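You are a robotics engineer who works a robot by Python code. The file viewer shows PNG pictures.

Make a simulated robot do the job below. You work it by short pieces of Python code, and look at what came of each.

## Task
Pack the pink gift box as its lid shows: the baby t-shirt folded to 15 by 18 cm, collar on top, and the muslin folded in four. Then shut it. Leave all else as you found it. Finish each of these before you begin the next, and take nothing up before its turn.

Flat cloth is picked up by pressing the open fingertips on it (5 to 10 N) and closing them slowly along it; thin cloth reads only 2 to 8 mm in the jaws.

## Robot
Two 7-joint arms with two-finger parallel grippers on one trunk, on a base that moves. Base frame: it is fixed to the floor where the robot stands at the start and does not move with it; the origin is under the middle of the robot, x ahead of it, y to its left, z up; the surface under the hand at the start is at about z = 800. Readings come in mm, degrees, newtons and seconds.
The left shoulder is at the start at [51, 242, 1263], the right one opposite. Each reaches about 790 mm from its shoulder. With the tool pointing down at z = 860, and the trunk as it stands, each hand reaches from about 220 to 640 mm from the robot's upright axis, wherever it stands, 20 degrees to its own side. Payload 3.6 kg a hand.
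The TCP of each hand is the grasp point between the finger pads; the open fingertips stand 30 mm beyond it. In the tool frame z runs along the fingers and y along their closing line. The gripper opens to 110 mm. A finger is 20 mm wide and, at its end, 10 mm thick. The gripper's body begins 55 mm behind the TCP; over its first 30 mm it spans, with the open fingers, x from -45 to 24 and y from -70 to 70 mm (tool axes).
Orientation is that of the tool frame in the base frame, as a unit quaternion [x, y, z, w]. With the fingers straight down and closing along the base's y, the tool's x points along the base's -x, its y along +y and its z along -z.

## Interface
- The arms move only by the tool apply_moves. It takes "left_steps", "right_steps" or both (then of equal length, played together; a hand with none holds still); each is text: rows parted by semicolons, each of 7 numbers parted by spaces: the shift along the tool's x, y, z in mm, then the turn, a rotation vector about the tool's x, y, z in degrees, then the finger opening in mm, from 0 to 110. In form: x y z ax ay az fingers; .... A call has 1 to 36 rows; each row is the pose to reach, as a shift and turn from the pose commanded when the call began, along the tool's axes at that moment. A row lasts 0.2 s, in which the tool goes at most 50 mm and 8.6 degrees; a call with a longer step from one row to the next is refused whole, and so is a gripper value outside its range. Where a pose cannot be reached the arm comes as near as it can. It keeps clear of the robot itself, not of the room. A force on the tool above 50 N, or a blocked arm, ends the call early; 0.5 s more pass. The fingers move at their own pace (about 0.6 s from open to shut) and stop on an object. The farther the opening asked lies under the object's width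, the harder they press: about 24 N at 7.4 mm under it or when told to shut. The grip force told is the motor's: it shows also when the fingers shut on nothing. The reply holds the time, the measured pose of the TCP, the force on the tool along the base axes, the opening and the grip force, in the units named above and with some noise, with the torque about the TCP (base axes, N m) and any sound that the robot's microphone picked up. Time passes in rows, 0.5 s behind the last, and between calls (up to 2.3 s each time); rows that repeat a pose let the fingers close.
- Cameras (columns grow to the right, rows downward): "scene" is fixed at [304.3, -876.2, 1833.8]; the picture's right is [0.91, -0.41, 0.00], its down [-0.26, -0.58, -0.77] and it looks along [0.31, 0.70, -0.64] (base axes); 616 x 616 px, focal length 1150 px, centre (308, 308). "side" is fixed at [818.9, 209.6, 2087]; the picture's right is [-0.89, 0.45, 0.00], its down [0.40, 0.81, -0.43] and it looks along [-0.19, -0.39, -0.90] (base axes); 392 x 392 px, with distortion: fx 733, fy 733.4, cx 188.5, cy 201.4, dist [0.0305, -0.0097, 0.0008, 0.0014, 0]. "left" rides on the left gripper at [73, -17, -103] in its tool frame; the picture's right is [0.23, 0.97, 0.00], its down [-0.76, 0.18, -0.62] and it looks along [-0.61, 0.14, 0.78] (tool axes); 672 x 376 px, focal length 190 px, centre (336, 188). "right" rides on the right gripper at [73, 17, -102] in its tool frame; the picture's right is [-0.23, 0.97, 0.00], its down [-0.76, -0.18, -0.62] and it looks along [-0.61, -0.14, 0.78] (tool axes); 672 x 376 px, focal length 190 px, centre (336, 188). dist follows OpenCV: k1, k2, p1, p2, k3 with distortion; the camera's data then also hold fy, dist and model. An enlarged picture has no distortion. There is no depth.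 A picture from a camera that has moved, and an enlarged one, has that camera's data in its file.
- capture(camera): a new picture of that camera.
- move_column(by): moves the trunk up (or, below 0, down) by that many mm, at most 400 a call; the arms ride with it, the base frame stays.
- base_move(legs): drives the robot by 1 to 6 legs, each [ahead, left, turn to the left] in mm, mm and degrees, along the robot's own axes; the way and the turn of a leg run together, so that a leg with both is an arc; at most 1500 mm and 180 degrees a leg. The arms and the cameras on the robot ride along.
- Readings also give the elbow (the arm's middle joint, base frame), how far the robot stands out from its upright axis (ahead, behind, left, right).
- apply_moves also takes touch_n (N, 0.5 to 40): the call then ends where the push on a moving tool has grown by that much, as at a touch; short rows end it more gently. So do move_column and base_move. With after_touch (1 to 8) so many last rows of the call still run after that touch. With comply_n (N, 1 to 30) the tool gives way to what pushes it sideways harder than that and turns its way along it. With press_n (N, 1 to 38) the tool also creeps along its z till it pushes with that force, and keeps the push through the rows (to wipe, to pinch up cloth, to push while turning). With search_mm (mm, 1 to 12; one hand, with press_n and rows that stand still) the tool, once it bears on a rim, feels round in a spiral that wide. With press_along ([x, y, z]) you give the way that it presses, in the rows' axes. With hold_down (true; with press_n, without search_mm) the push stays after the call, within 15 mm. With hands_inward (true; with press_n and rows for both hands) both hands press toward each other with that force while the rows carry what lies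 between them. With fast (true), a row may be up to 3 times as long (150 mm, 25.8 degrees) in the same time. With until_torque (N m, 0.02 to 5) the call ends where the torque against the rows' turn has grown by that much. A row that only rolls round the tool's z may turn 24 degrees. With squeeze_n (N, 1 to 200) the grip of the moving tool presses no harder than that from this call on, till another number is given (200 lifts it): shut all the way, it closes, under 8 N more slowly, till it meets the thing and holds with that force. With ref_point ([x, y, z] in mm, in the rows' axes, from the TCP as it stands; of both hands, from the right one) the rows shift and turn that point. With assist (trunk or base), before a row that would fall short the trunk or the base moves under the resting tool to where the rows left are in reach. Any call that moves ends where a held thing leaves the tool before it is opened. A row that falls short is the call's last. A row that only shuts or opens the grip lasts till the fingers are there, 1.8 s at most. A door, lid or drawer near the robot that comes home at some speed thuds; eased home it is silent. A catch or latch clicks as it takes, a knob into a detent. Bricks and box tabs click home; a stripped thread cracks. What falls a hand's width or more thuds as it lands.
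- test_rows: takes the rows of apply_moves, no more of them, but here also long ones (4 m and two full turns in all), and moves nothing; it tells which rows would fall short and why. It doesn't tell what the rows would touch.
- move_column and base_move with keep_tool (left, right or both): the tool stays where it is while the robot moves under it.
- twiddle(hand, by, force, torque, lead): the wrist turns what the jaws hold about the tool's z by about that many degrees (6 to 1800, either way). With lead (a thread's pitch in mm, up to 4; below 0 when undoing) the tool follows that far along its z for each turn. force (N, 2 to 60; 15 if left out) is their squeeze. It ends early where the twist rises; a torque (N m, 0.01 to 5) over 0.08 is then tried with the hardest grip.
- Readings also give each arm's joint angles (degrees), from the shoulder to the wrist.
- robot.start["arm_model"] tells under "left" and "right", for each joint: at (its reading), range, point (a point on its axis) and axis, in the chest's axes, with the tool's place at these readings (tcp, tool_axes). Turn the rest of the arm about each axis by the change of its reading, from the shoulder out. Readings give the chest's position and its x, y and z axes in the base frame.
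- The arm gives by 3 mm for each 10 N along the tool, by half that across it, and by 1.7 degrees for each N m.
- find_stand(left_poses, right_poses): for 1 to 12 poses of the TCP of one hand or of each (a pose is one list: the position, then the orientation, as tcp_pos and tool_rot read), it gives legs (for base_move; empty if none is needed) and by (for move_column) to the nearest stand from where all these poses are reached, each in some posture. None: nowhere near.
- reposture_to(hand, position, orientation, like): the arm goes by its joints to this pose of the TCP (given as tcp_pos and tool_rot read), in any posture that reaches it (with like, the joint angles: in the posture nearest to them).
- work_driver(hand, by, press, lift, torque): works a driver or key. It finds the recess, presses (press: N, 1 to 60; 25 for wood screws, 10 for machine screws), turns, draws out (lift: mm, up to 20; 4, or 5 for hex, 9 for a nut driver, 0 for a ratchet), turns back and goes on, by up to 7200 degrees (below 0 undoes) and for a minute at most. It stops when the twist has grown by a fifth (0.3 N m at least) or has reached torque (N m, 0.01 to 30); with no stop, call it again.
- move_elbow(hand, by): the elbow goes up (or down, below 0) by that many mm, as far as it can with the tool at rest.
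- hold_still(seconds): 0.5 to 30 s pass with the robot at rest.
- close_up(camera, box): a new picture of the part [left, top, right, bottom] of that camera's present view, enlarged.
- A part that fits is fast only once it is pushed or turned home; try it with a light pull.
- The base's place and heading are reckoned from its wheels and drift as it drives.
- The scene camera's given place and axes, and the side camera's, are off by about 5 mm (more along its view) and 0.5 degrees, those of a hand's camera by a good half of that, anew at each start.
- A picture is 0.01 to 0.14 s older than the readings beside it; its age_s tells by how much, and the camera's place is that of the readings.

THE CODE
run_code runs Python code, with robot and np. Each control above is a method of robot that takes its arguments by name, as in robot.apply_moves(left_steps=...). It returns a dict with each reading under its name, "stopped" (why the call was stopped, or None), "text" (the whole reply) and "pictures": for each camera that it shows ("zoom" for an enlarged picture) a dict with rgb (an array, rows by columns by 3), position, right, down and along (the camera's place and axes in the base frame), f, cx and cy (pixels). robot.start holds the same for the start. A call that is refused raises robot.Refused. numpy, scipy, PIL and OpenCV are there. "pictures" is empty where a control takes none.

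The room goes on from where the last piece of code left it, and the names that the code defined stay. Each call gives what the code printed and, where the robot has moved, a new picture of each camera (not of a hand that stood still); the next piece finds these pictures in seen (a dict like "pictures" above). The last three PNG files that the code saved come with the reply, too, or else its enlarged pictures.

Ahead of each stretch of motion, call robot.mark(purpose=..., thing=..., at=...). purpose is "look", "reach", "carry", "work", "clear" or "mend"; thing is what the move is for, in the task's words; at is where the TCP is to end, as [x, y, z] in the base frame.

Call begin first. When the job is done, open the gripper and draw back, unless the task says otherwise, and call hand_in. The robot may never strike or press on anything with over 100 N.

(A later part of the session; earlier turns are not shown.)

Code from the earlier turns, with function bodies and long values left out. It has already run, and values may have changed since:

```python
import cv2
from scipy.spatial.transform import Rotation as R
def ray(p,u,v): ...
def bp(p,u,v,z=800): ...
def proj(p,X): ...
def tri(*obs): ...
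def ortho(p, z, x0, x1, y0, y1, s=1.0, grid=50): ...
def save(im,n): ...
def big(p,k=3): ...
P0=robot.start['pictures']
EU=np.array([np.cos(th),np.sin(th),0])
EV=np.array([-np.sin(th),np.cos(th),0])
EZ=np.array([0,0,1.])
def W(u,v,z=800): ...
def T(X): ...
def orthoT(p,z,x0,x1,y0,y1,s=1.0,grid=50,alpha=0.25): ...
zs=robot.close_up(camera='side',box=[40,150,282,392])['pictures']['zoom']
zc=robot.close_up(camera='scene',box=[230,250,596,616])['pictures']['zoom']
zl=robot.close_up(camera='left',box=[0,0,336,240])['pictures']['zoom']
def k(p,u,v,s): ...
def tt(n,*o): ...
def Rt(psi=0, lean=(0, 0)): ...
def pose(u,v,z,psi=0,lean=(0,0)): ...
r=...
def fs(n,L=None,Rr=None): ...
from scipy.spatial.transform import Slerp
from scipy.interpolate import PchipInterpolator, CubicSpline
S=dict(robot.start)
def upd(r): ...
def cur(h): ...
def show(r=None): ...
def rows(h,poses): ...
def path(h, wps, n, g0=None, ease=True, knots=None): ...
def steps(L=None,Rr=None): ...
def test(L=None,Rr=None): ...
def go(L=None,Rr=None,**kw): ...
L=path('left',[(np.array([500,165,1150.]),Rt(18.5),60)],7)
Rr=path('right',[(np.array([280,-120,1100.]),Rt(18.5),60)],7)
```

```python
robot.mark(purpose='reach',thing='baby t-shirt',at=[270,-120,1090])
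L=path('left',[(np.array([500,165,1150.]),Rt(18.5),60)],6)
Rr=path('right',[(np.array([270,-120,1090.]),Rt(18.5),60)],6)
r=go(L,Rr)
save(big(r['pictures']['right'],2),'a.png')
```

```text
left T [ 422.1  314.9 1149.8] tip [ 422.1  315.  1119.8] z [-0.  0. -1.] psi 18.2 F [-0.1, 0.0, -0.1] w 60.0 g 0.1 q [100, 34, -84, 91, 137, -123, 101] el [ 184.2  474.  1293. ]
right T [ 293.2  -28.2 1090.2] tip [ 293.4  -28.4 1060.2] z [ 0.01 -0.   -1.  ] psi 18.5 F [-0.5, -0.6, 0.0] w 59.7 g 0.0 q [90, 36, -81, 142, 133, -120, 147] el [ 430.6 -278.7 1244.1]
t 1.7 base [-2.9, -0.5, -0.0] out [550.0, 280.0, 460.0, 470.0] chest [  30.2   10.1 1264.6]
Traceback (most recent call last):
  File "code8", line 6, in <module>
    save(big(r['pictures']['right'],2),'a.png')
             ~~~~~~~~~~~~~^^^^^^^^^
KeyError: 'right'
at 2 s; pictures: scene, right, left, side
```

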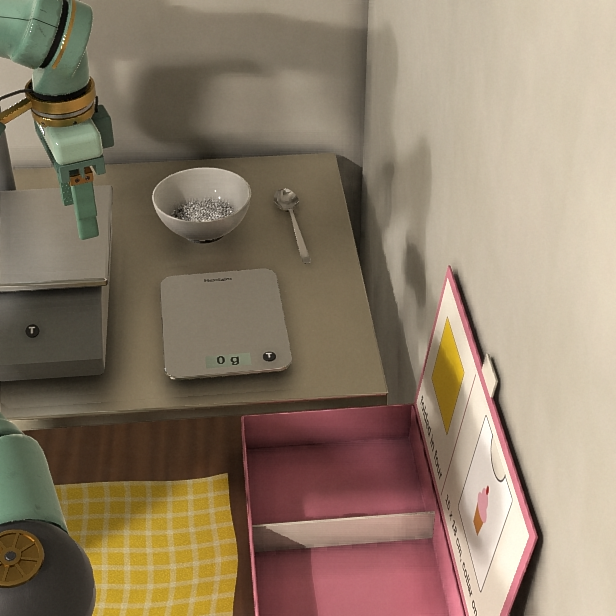

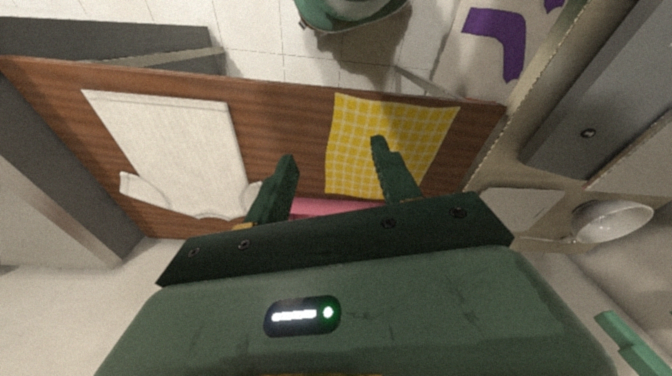

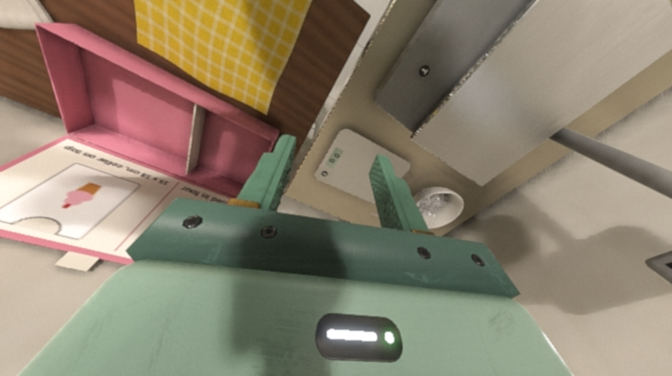

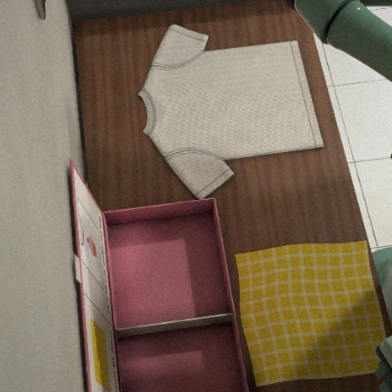

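```python
P1=dict(seen)
p=P1['right']
z=robot.close_up(camera='right',box=[0,0,460,120])['pictures']['zoom']
save(big(z,2),'a.png')
save(orthoT(p,0,-100,700,-900,600,0.8,100),'b.png')
save(orthoT(p,250,-100,700,-900,600,0.8,100),'c.png')
print(T(p['position']))
```

```text
[ 217.7  -34.9 1191.9]
at 2 s; pictures: a.png, b.png, c.png
```

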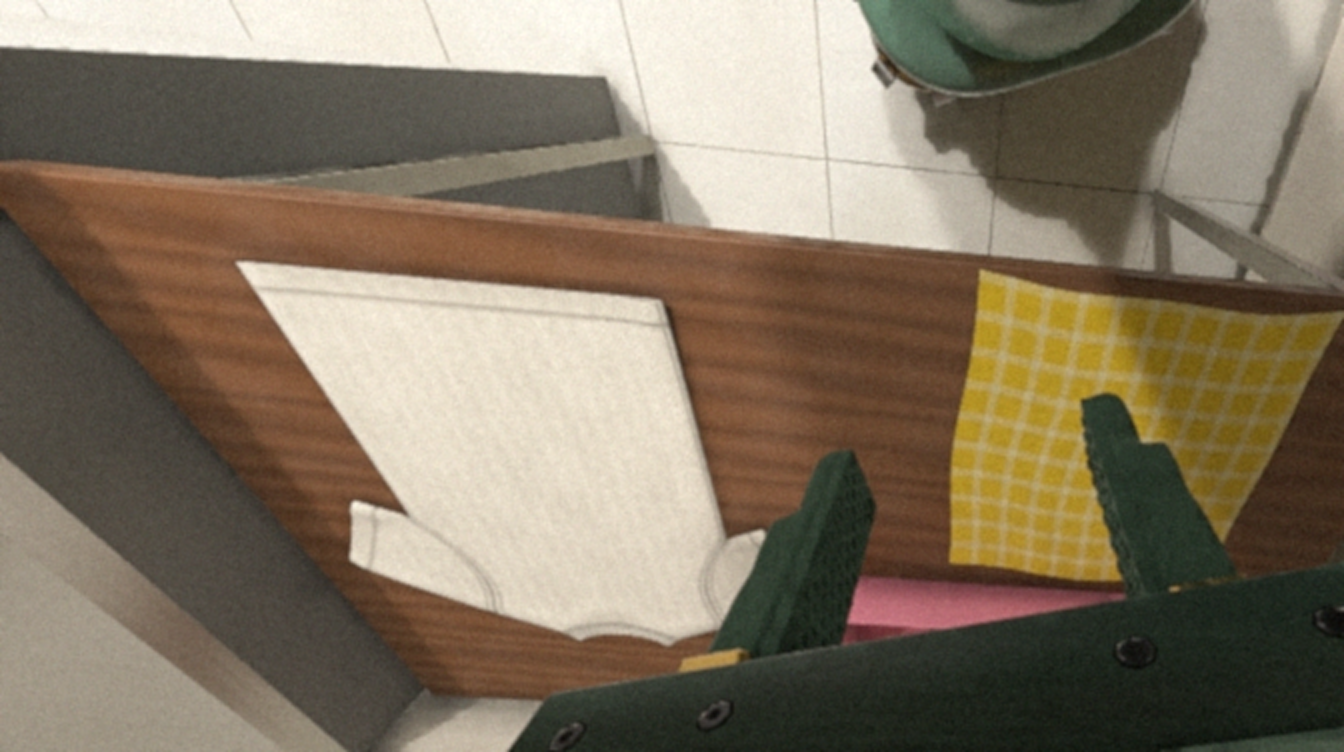

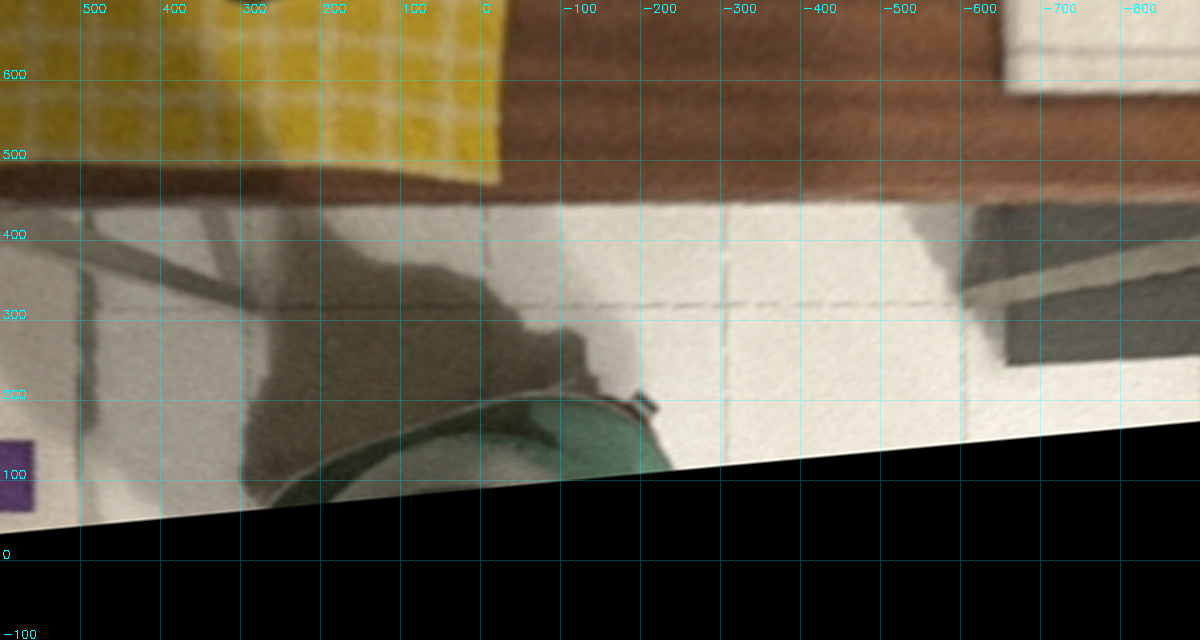

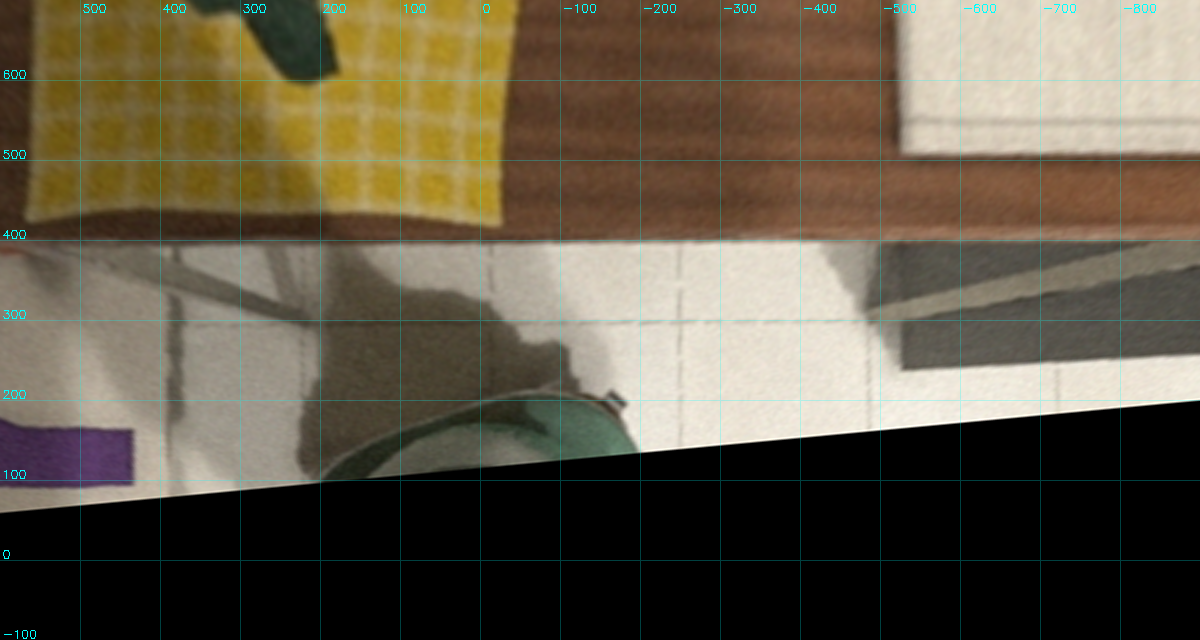

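```python
def leg_to(u,v,head):
    x,y,h=S['robot x, y, heading'];tgt=W(u,v,0)[:2]-np.array([x,y]);dth=(head-18.5)-h
    a=-np.radians(h+dth/2);Rm=np.array([[np.cos(a),-np.sin(a)],[np.sin(a),np.cos(a)]])
    d=Rm@tgt/np.sinc(dth/2/180)
    return [round(float(d[0]),1),round(float(d[1]),1),round(float(dth),1)]
lg=leg_to(75,-365,0);print(lg)
robot.mark(purpose='reach',thing='baby t-shirt',at=[float(x) for x in W(578,-200,1150)])
r=upd(robot.base_move(legs=[lg]));show(r);print(r['text'][-300:]);print(T(S['robot x, y, heading']))
```

```text
[18.2, -373.0, -18.5]
left T [ 575.9 -190.4 1150.1] tip [ 575.9 -190.4 1120.1] z [-0.  0. -1.] psi -0.0 F [0.1, -0.3, -0.1] w 60.0 g 0.0 q [101, 34, -84, 91, 138, -123, 101] el [ 399.4   35.6 1293.2]
right T [ 346.7 -476.7 1089.9] tip [ 346.8 -476.8 1059.9] z [ 0. -0. -1.] psi 0.4 F [-0.2, -0.1, -0.3] w 59.7 g 0.1 q [90, 36, -81, 142, 133, -120, 147] el [ 398.1 -757.8 1243. ]
t 4.7 base [-39.9, -362.6, -18.5] out [550.0, 300.0, 460.0, 470.0] chest [ 108.5 -357.9 1264.5]
right_elbow: [137.1, -845.0, 1243.0]
trunk travel left (down, up): [-378.0, 385.0]
robot x, y, heading: [-39.9, -362.6, -18.5]
stands out: [550.0, 300.0, 460.0, 470.0]
chest position: [-10.7, -373.8, 1264.5]
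chest axes: [[0.9461, -0.312, -0.0872], [0.3132, 0.9497, 0.0006], [0.0826, -0.0278, 0.9962]]
[  77.2 -356.5  -18.5]
at 5 s; pictures: scene, right, left, side
```

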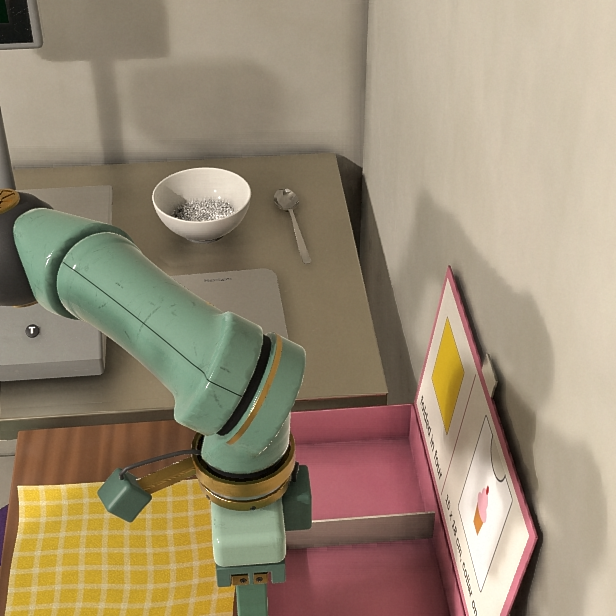

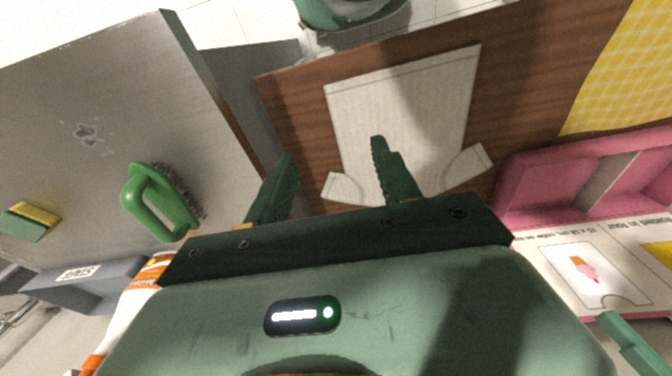

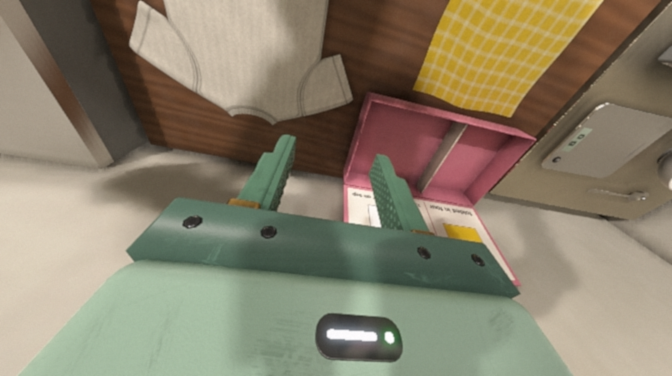

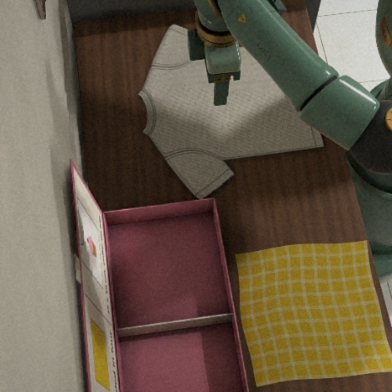

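```python
P2=dict(seen)
save(orthoT(P2['left'],801,280,860,-660,100,1.6),'a.png')
save(orthoT(P2['right'],801,280,860,-660,100,1.6),'b.png')
save(orthoT(P2['right'],890,150,900,-1300,-500,1.2),'c.png')
```

```text
at 5 s; pictures: a.png, b.png, c.png
```

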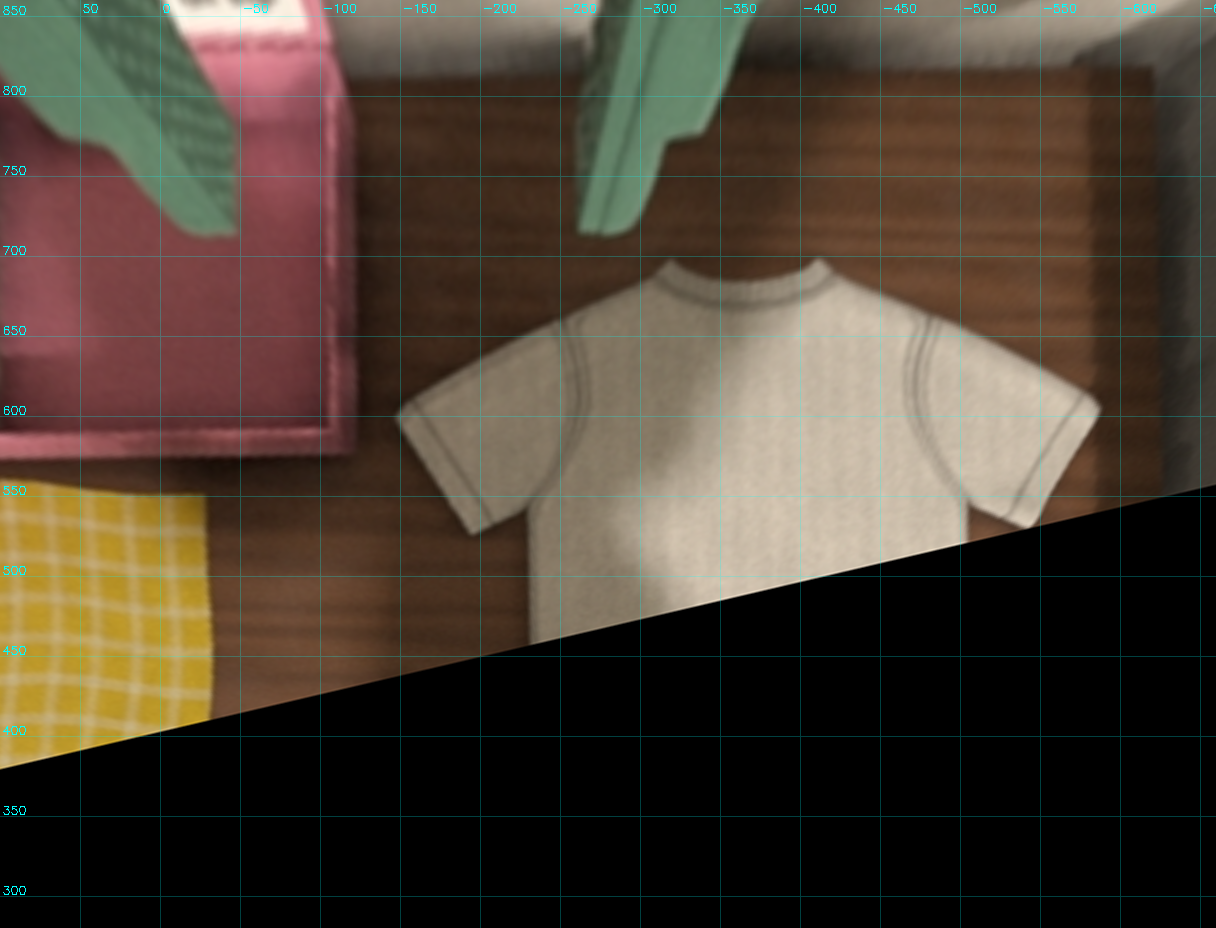

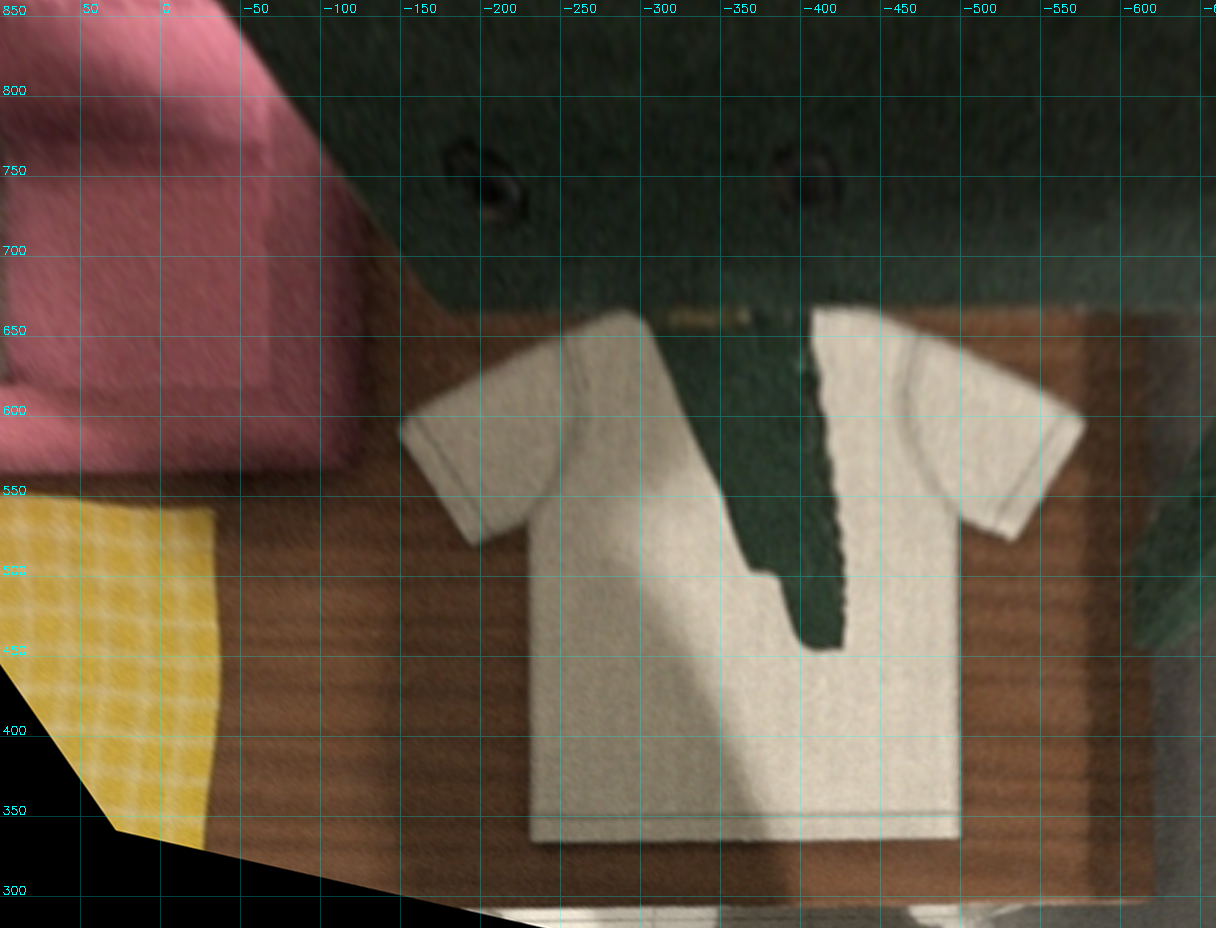

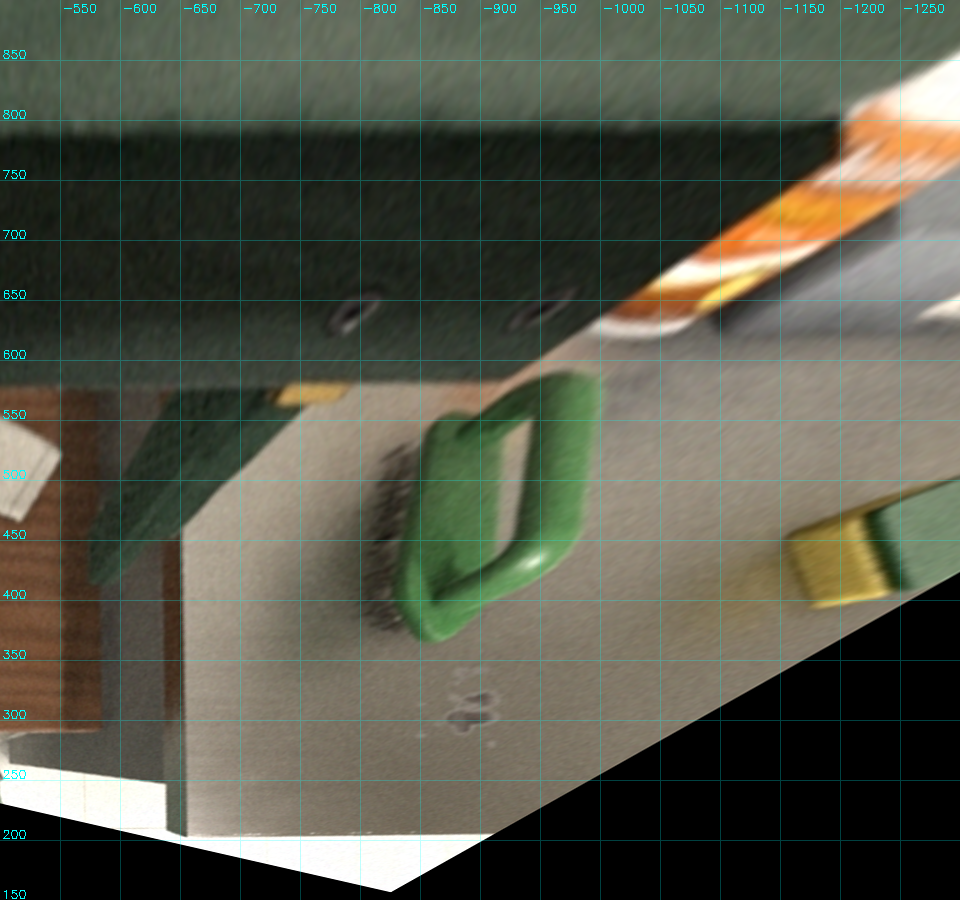

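```python
robot.mark(purpose='reach',thing='baby t-shirt',at=[float(x) for x in W(578,-190,890)])
r=upd(robot.move_column(by=-110));show(r)
L=path('left',[(W(577,-192,885),Rt(0),34)],9)
Rr=path('right',[(W(352,-300,915),Rt(0),40),(W(352,-258,880),Rt(0),34)],9)
test(L,Rr)
```

```text
left T [ 574.6 -189.9 1041.6] tip [ 574.7 -189.9 1011.6] z [ 0.  0. -1.] psi 0.1 F [0.3, 0.0, 0.1] w 60.0 g 0.0 q [119, 37, -101, 100, 139, -107, 96] el [ 412.2   50.5 1233.1]
right T [ 357.8 -475.5  966.6] tip [ 355.9 -475.5  936.7] z [-0.06 -0.   -1.  ] psi 0.4 F [-0.3, 0.0, 0.0] w 59.7 g 0.0 q [115, 35, -103, 144, 125, -92, 134] el [ 426.8 -752.7 1215. ]
t 6.5 base [-39.9, -362.6, -18.4] out [550.0, 300.0, 470.0, 460.0] chest [ 140.7 -357.  1154.1]
TEST: right hand would fall short: row 2, 3, 4, 5, 6, 7, 8, 9 (row 2: the arm would meet the robot's body; short by 27.0 mm and 1.0 degrees; another posture of the arm reaches the last pose; with assist the robot looks for a place from which the rows are in reach)
at 7 s; pictures: scene, right, left, side
```

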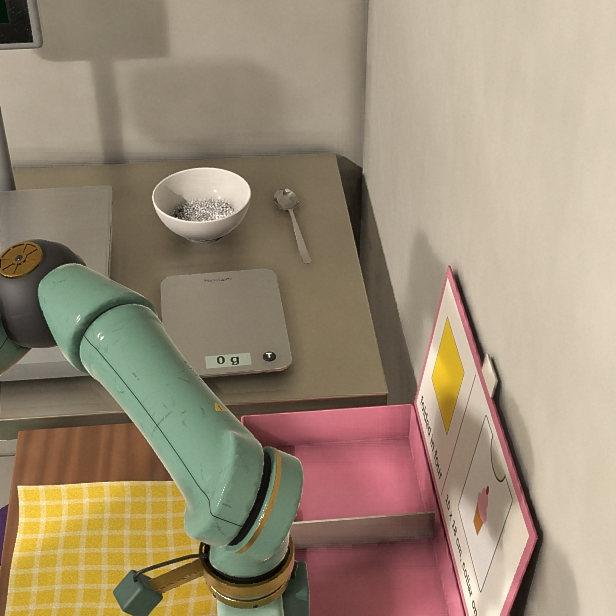

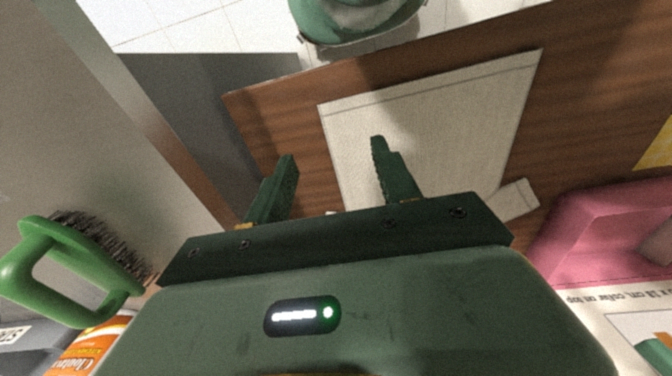

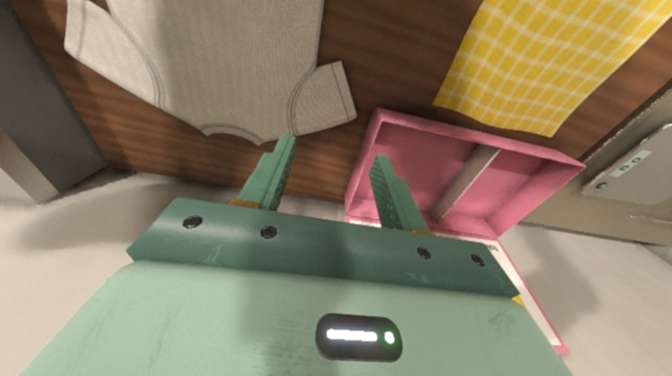

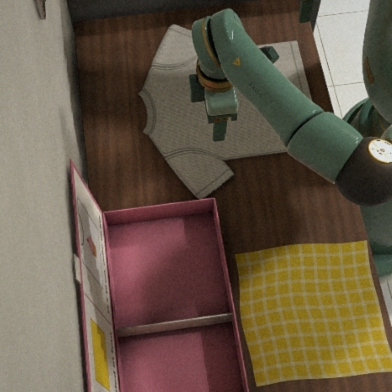

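```python
def tq(n,Lw=None,Rw=None):
    kw={}
    if Lw: kw['left_steps']=rows('left',Lw)
    if Rw: kw['right_steps']=rows('right',Rw)
    try: print(n,'->',robot.test_rows(**kw)['text'])
    except Exception as e: print(n,'ERR',e)
print(S['chest axes'])
for u in (352,370,390,410):
    tq(f'u{u}',None,[(W(420,-420,920),Rt(0),40),(W(420,-300,880),Rt(0),40),(W(u,-258,860),Rt(0),34),(W(u,-258,830),Rt(0),34),(W(u,-290,865),Rt(0),34),(W(u,-330,835),Rt(0),34),(W(u,-345,830),Rt(0,(0,-35)),34)])
tq('both',[(W(577,-192,1000),Rt(0),34),(W(577,-192,920),Rt(0),34),(W(577,-192,860),Rt(0),34),(W(577,-192,830),Rt(0),34),(W(577,-290,910),Rt(0),34),(W(577,-375,835),Rt(0),34),(W(577,-390,830),Rt(0,(0,-35)),34)],
 [(W(420,-420,920),Rt(0),40),(W(400,-300,880),Rt(0),40),(W(352,-258,860),Rt(0),34),(W(352,-258,830),Rt(0),34),(W(352,-290,865),Rt(0),34),(W(352,-330,835),Rt(0),34),(W(352,-345,830),Rt(0,(0,-35)),34)])
```

```text
[[0.9345, -0.3081, -0.1782], [0.3131, 0.9497, 0.0], [0.1692, -0.0558, 0.984]]
u352 -> right hand would fall short: row 5, 6, 7 (row 5: the arm would meet the robot's body; short by 13.0 mm and 0.0 degrees; the last pose is in reach with the trunk moved by 50.0 mm; with assist the robot looks for a place from which the rows are in reach)
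u370 -> every row is in reach
u390 -> every row is in reach
u410 -> every row is in reach
both -> left hand would fall short: row 7 (row 7: the arm would meet the other arm; short by 3.0 mm and 7.0 degrees; the last pose is in reach with the trunk moved by -100.0 mm; with assist the robot looks for a place from which the rows are in reach)
right hand would fall short: row 5, 6, 7 (row 5: the arm would meet the robot's body; short by 13.0 mm and 0.0 degrees; the last pose is in reach with the trunk moved by 50.0 mm; with assist the robot looks for a place from which the rows are in reach)
at 7 s; pictures: scene, side
```

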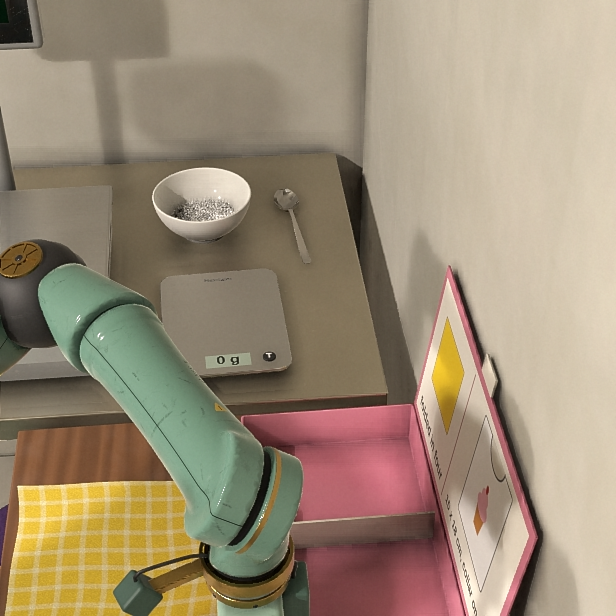

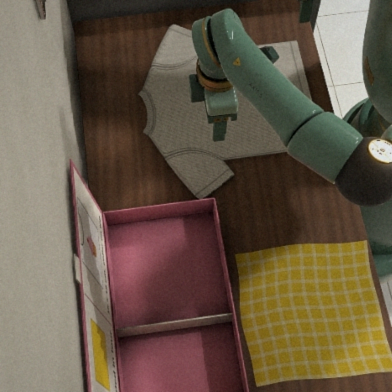

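```python
for ul,ur,ll,lr in ((582,370,0,0),(582,370,20,20),(582,370,20,35),(582,370,30,35),(582,370,35,35),(582,366,30,45),(582,366,40,45)):
    tq(str((ul,ur,ll,lr)),[(W(ul,-192,1000),Rt(0),34),(W(ul,-192,920),Rt(0),34),(W(ul,-192,860),Rt(0),34),(W(ul,-192,830),Rt(0),34),(W(ul,-290,910),Rt(0,(0,-ll/2)),0),(W(ul,-388,833),Rt(0,(0,-ll)),0),(W(ul,-420,860),Rt(0,(0,-ll)),30)],
 [(W(420,-420,920),Rt(0),40),(W(400,-300,880),Rt(0),40),(W(ur,-258,860),Rt(0),34),(W(ur,-258,830),Rt(0),34),(W(ur,-290,860),Rt(0,(0,-lr/2)),0),(W(ur,-325,833),Rt(0,(0,-lr)),0),(W(ur,-360,860),Rt(0,(0,-lr)),30)])
```

```text
(582, 370, 0, 0) -> right hand would fall short: row 7 (row 7: the arm would meet the robot's body; short by 19.0 mm and 0.0 degrees; the last pose is in reach with the trunk moved by 50.0 mm; with assist the robot looks for a place from which the rows are in reach)
(582, 370, 20, 20) -> right hand would fall short: row 7 (row 7: the arm would meet the robot's body; short by 21.0 mm and 0.0 degrees; the last pose is in reach with the trunk moved by 50.0 mm; with assist the robot looks for a place from which the rows are in reach)
(582, 370, 20, 35) -> every row is in reach
(582, 370, 30, 35) -> left hand would fall short: row 7 (row 7: joint 2 at its end (1 is at the shoulder); short by 20.0 mm and 0.0 degrees; the last pose is in reach with the trunk moved by -100.0 mm; with assist the robot looks for a place from which the rows are in reach)
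(582, 370, 35, 35) -> left hand would fall short: row 6, 7 (row 6: joint 2 at its end (1 is at the shoulder); short by 4.0 mm and 1.0 degrees; the last pose is in reach with the trunk moved by -150.0 mm; with assist the robot looks for a place from which the rows are in reach)
(582, 366, 30, 45) -> left hand would fall short: row 7 (row 7: joint 2 at its end (1 is at the shoulder); short by 20.0 mm and 0.0 degrees; the last pose is in reach with the trunk moved by -100.0 mm; with assist the robot looks for a place from which the rows are in reach)
right hand would fall short: row 5, 6, 7 (row 5: the arm would meet the robot's body; short by 9.0 mm and 5.0 degrees; another posture of the arm reaches the last pose; with assist the robot looks for a place from which the rows are in reach)
(582, 366, 40, 45) -> left hand would fall short: row 6, 7 (row 6: joint 2 at its end (1 is at the shoulder); short by 14.0 mm and 2.0 degrees; no clear posture reaches the last pose from here; it does with the base 100.0 mm ahead and 0.0 to the left; it does with the tool turned by [-28.0, 10.0, 0.0] degrees about the base axes; with assist the robot looks for a place from which the rows are in reach)
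right hand would fall short: row 5, 6, 7 (row 5: the arm would meet the robot's body; short by 9.0 mm and 5.0 degrees; another posture of the arm reaches the last pose; with assist the robot looks for a place from which the rows are in reach)
at 7 s; pictures: scene, side
```

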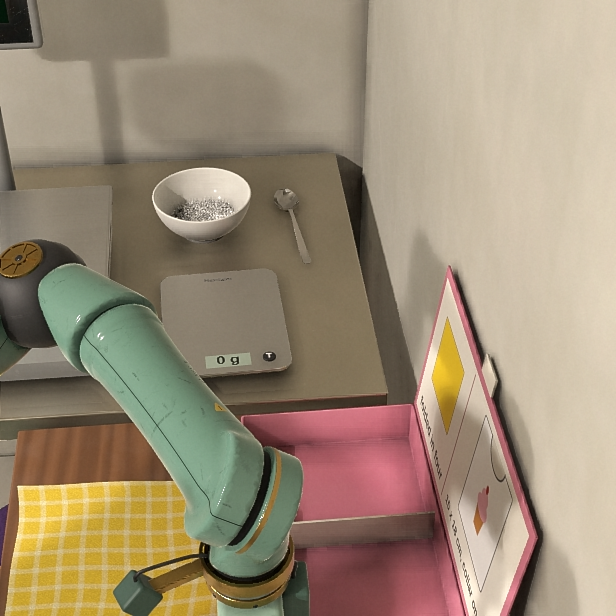

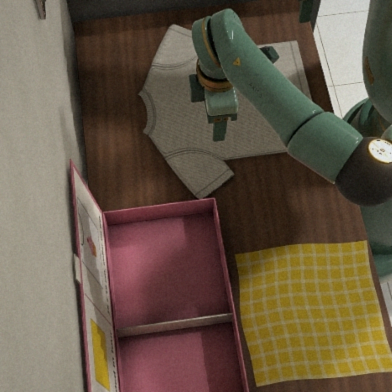

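```python
L=path('left',[(W(580,-187,858),Rt(0),30)],10)
Rr=path('right',[(W(410,-440,935),Rt(0),50),(W(410,-320,890),Rt(0),35),(W(370,-252,858),Rt(0),28)],10)
t=test(L,Rr)
if 'every row' in t['text']:
    robot.mark(purpose='reach',thing='baby t-shirt',at=[float(x) for x in W(580,-187,830)])
    r=go(L,Rr)
```

```text
TEST: every row is in reach
left T [ 580.2 -187.3  856.7] tip [ 580.  -187.3  826.7] z [-0.01 -0.   -1.  ] psi -0.1 F [-0.2, 0.0, 0.0] w 30.0 g 0.0 q [96, 36, -103, 97, 111, -89, 89] el [ 426.6   45.6 1125. ]
right T [ 370.3 -252.8  857. ] tip [ 370.2 -252.8  827. ] z [-0. -0. -1.] psi 0.1 F [-0.1, -0.2, -0.3] w 29.7 g 0.0 q [97, -10, -107, 104, 109, -88, 141] el [ 462.2 -514.9 1128.9]
t 9.7 base [-39.9, -362.6, -18.4] out [560.0, 300.0, 470.0, 300.0] chest [ 141.4 -356.8 1155.5]
at 10 s; pictures: scene, right, left, side
```

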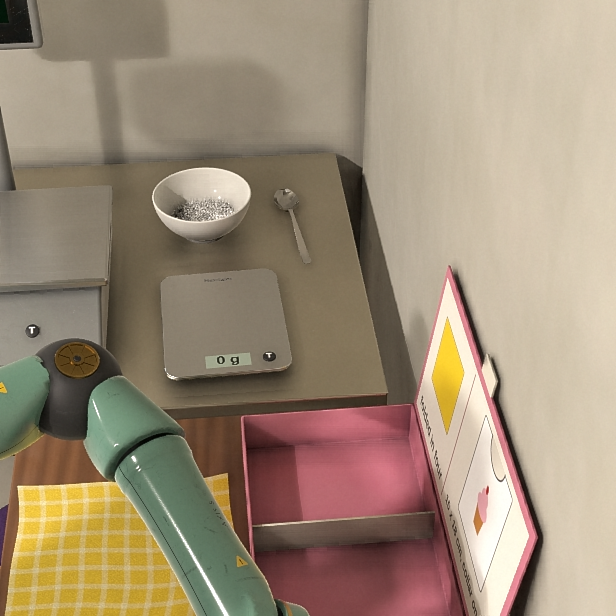

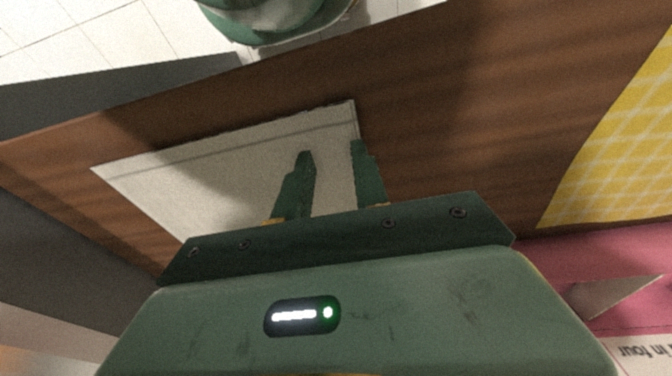

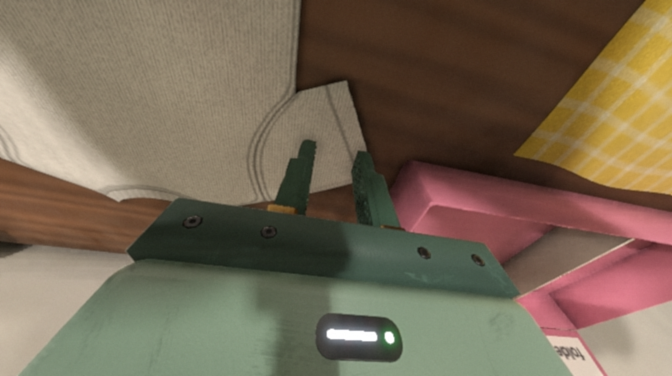

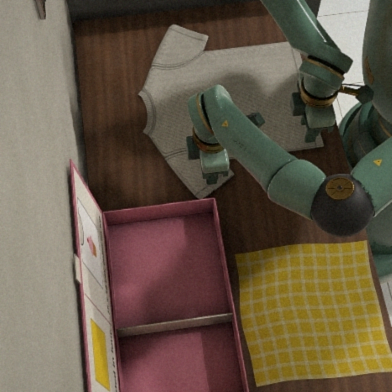

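```python
def tips(h,w=None,dz=0):
    p,q=cur(h);w=S[h+'_grip_width'] if w is None else w
    out=[]
    for sg in (1,-1):
        out.append(np.array([p+q.apply([x,sg*(w/2+y),30]) for x,y in ((10,0),(10,10),(-10,10),(-10,0))]))
    return out
def hview(h,box=(236,40,436,240),z=802,rng=None,s=4,foot=True):
    p=robot.close_up(camera=h,box=list(box))['pictures']['zoom']
    im=p['rgb'].copy()
    for t in tips(h):
        cv2.polylines(im,[proj(p,t).round().astype(np.int32)],True,(255,0,0),1)
    c=T(cur(h)[0])
    if rng is None: rng=(c[0]-70,c[0]+70,c[1]-80,c[1]+80)
    o=orthoT(p,z,*rng,s,10,0.12)
    if foot:
      for t in tips(h):
        pts=np.array([[(rng[3]-T(x)[1])*s,(rng[1]-T(x)[0])*s] for x in t])
        cv2.polylines(o,[pts.round().astype(np.int32)],True,(255,0,0),1)
    H=max(im.shape[0],o.shape[0]);out=np.zeros((H,im.shape[1]+o.shape[1],3),'u1')
    out[:im.shape[0],:im.shape[1]]=im;out[:o.shape[0],im.shape[1]:]=o
    return out
save(hview('left'),'a.png');save(hview('right'),'b.png')
```

```text
at 10 s; pictures: a.png, b.png
```

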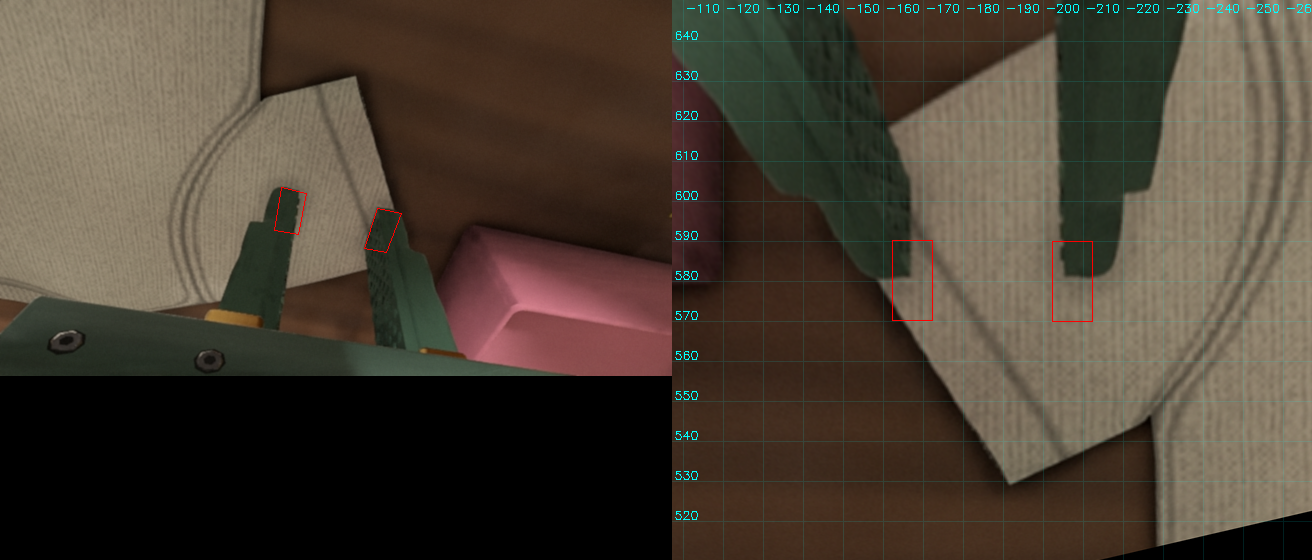

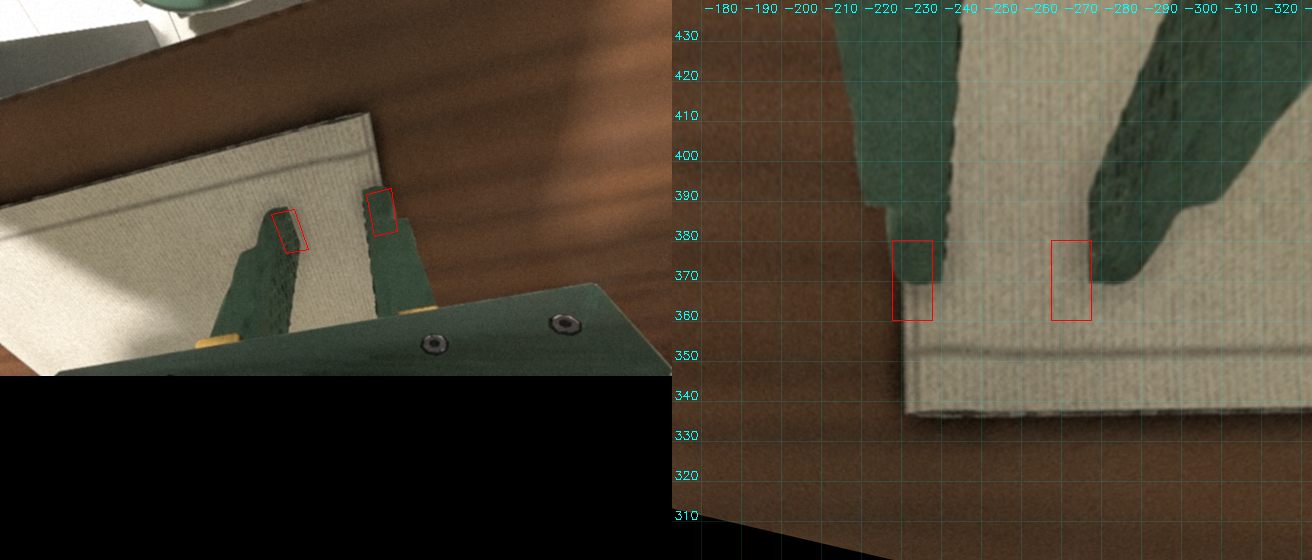

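```python
robot.mark(purpose='reach',thing='baby t-shirt',at=[float(x) for x in W(580,-187,831)])
r=go(path('left',[(W(580,-188,836),Rt(0),30)],3),path('right',[(W(370,-252.5,836),Rt(0),28)],3))
def pinch_rows(w0,shift,nstill=5,n=5,nend=2):
    # shift: total tool-y shift while closing
    out=['0 0 0 0 0 0 %.1f'%w0]*nstill
    ws=list(np.linspace(w0,12.5,n)[1:])+[0]
    for w in ws: out.append('0 %.2f 0 0 0 0 %.1f'%(shift*(w0-max(w,5))/(w0-5),w))
    out+= [out[-1]]*nend
    return '; '.join(out)
robot.mark(purpose='work',thing='baby t-shirt',at=[float(x) for x in W(580,-199,831)])
r=upd(robot.apply_moves(left_steps=pinch_rows(30,-11),right_steps=pinch_rows(28,-10),press_n=7));show(r);print(r['text'][:400])
save(hview('left'),'a.png');save(hview('right'),'b.png')
```

```text
left T [ 579.7 -187.7  836.6] tip [ 579.8 -187.7  806.6] z [ 0. -0. -1.] psi -0.3 F [0.0, 0.1, -0.2] w 30.0 g 0.0 q [93, 35, -104, 96, 108, -87, 88] el [ 426.2   43.5 1113. ]
right T [ 370.4 -252.   835.7] tip [ 370.3 -252.   805.7] z [-0. -0. -1.] psi 0.1 F [-0.2, -0.2, 0.0] w 29.7 g 0.1 q [95, -11, -109, 102, 106, -87, 140] el [ 460.3 -512.5 1114. ]
t 10.8 base [-39.9, -362.6, -18.4] out [560.0, 300.0, 470.0, 300.0] chest [ 141.3 -356.8 1155.5]
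left T [ 580.  -198.1  831.8] tip [ 580.3 -197.9  801.8] z [ 0.01  0.01 -1.  ] psi 0.3 F [0.9, 1.6, 6.7] w 4.2 g 7.2 q [93, 33, -104, 95, 107, -87, 90] el [ 431.6   33.7 1110. ]
right T [ 369.9 -261.   829.8] tip [ 370.  -260.9  799.8] z [ 0.  0. -1.] psi 0.1 F [0.5, 1.9, 6.6] w 3.0 g 5.6 q [94, -9, -110, 104, 104, -86, 141] el [ 461.8 -520.2 1111. ]
t 13.5 base [-39.9, -362.6, -18.4] out [560.0, 300.0, 460.0, 300.0] chest [ 140.8 -356.6 1155.6]
time_s: 13.5
left_tcp_pos: [487.2, -371.9, 831.8]
left_tool_rot: [0.158, 0.987, 0.003, 0.005]
left_force: [0.9, 1.6, 6.7]
left_mean force: [0.09, 1.98, 7.11]
left_ft_torque: [0.07, 0.0, -0.01]
left_grip_width: 4.2
left_gripper_force: 7.2
left_joint angles: [93.0, 33.2, -103.8, 95.4, 106.7, -87.0, 89.8]
left_elbow: [420.0, -105.0, 1110.0]
right_tcp_pos: [268.0, -364.9, 829.8]
right_tool_rot: [0.16,
at 13 s; pictures: scene, right, left, side, a.png, b.png
```

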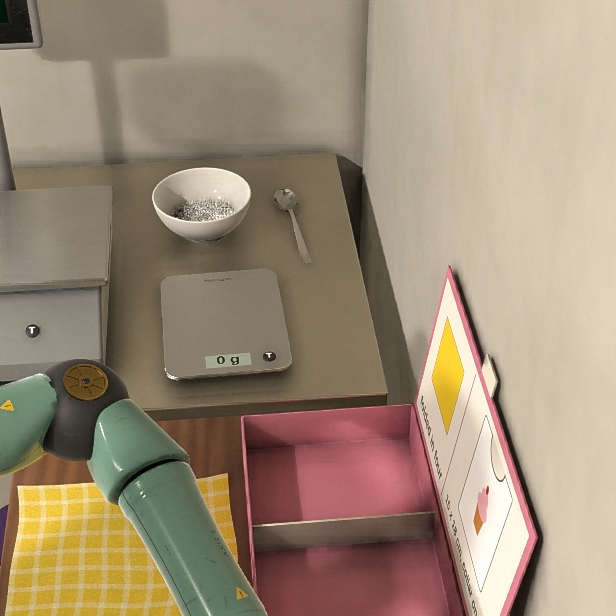

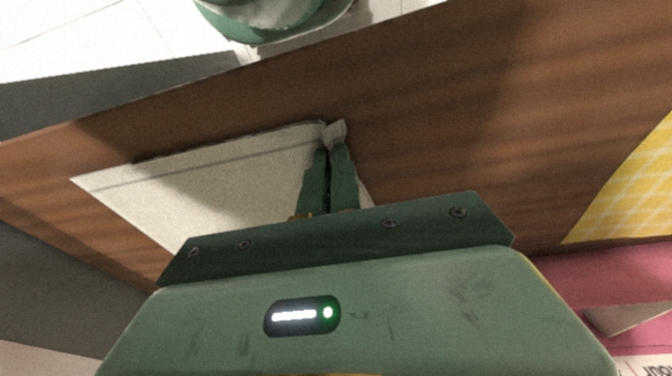

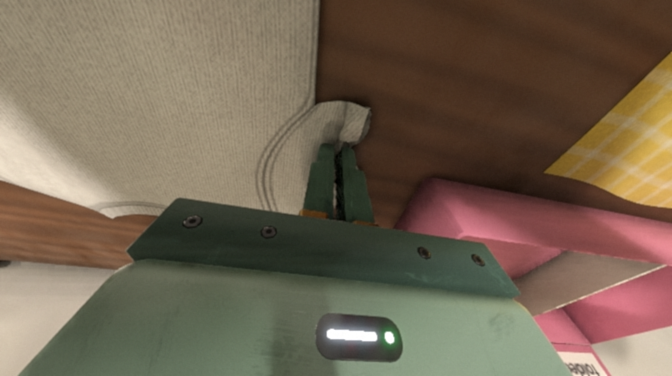

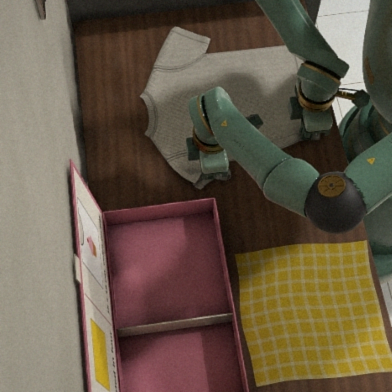

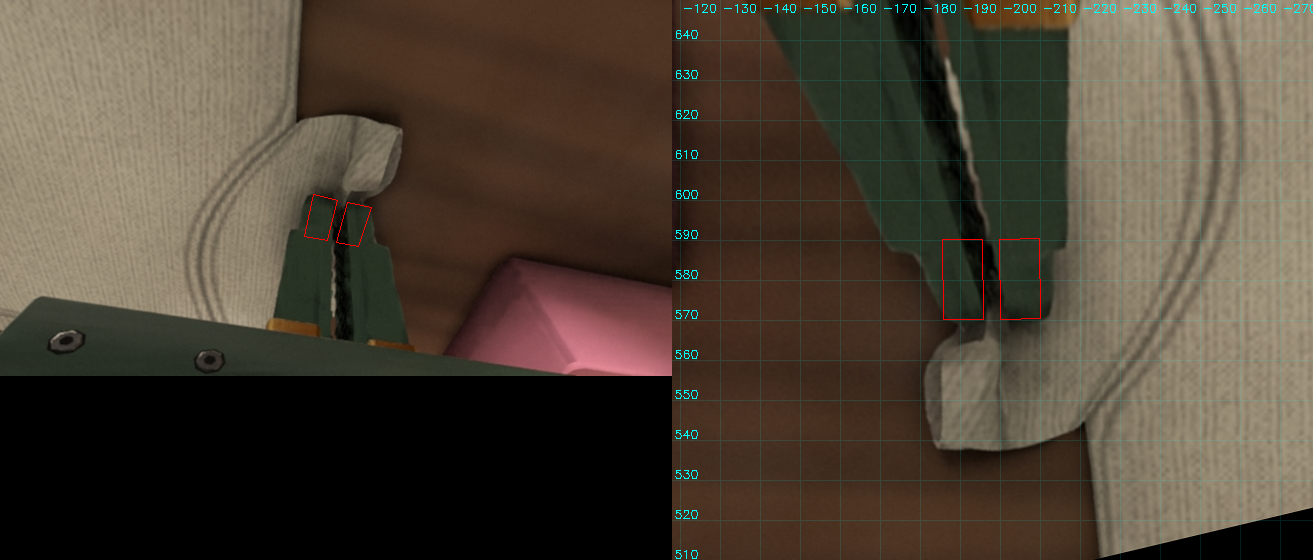

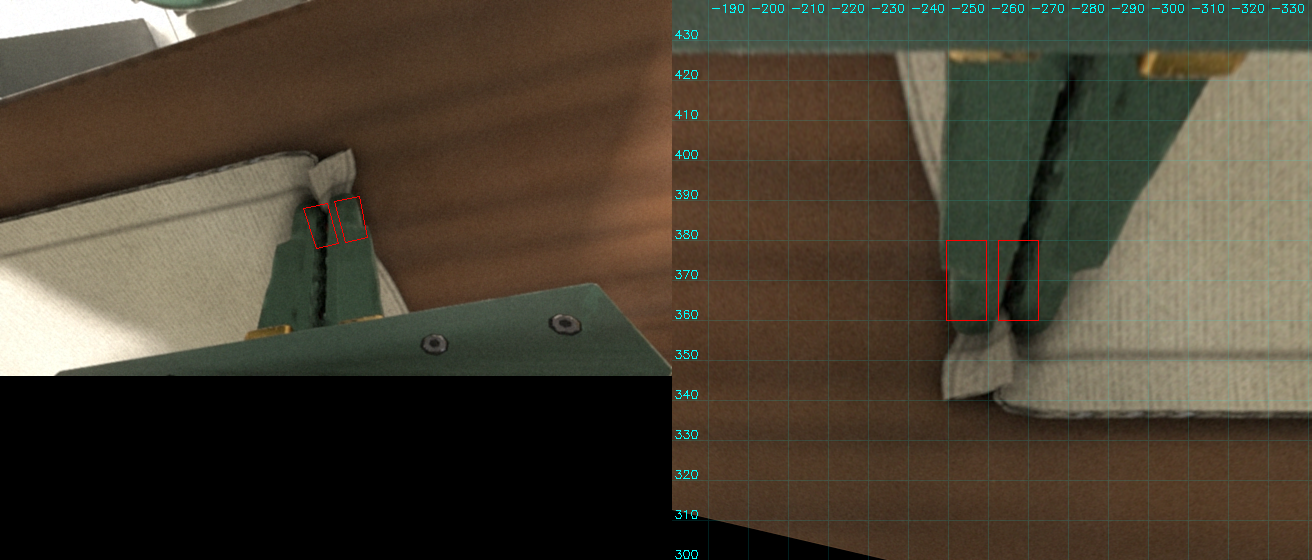

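```python
def sview(rng=(290,740,-630,-130),box=(125,0,355,230),z=802,s=2.2,off=(0,0),grid=25):
    p=dict(robot.close_up(camera='side',box=list(box))['pictures']['zoom'])
    p['position']=np.array(p['position'])+W(off[0],off[1],0)
    return orthoT(p,z,*rng,s,grid,0.12)
OFF=(0,7.5)
save(sview(off=OFF),'a.png')
```

```text
at 13 s; pictures: a.png
```

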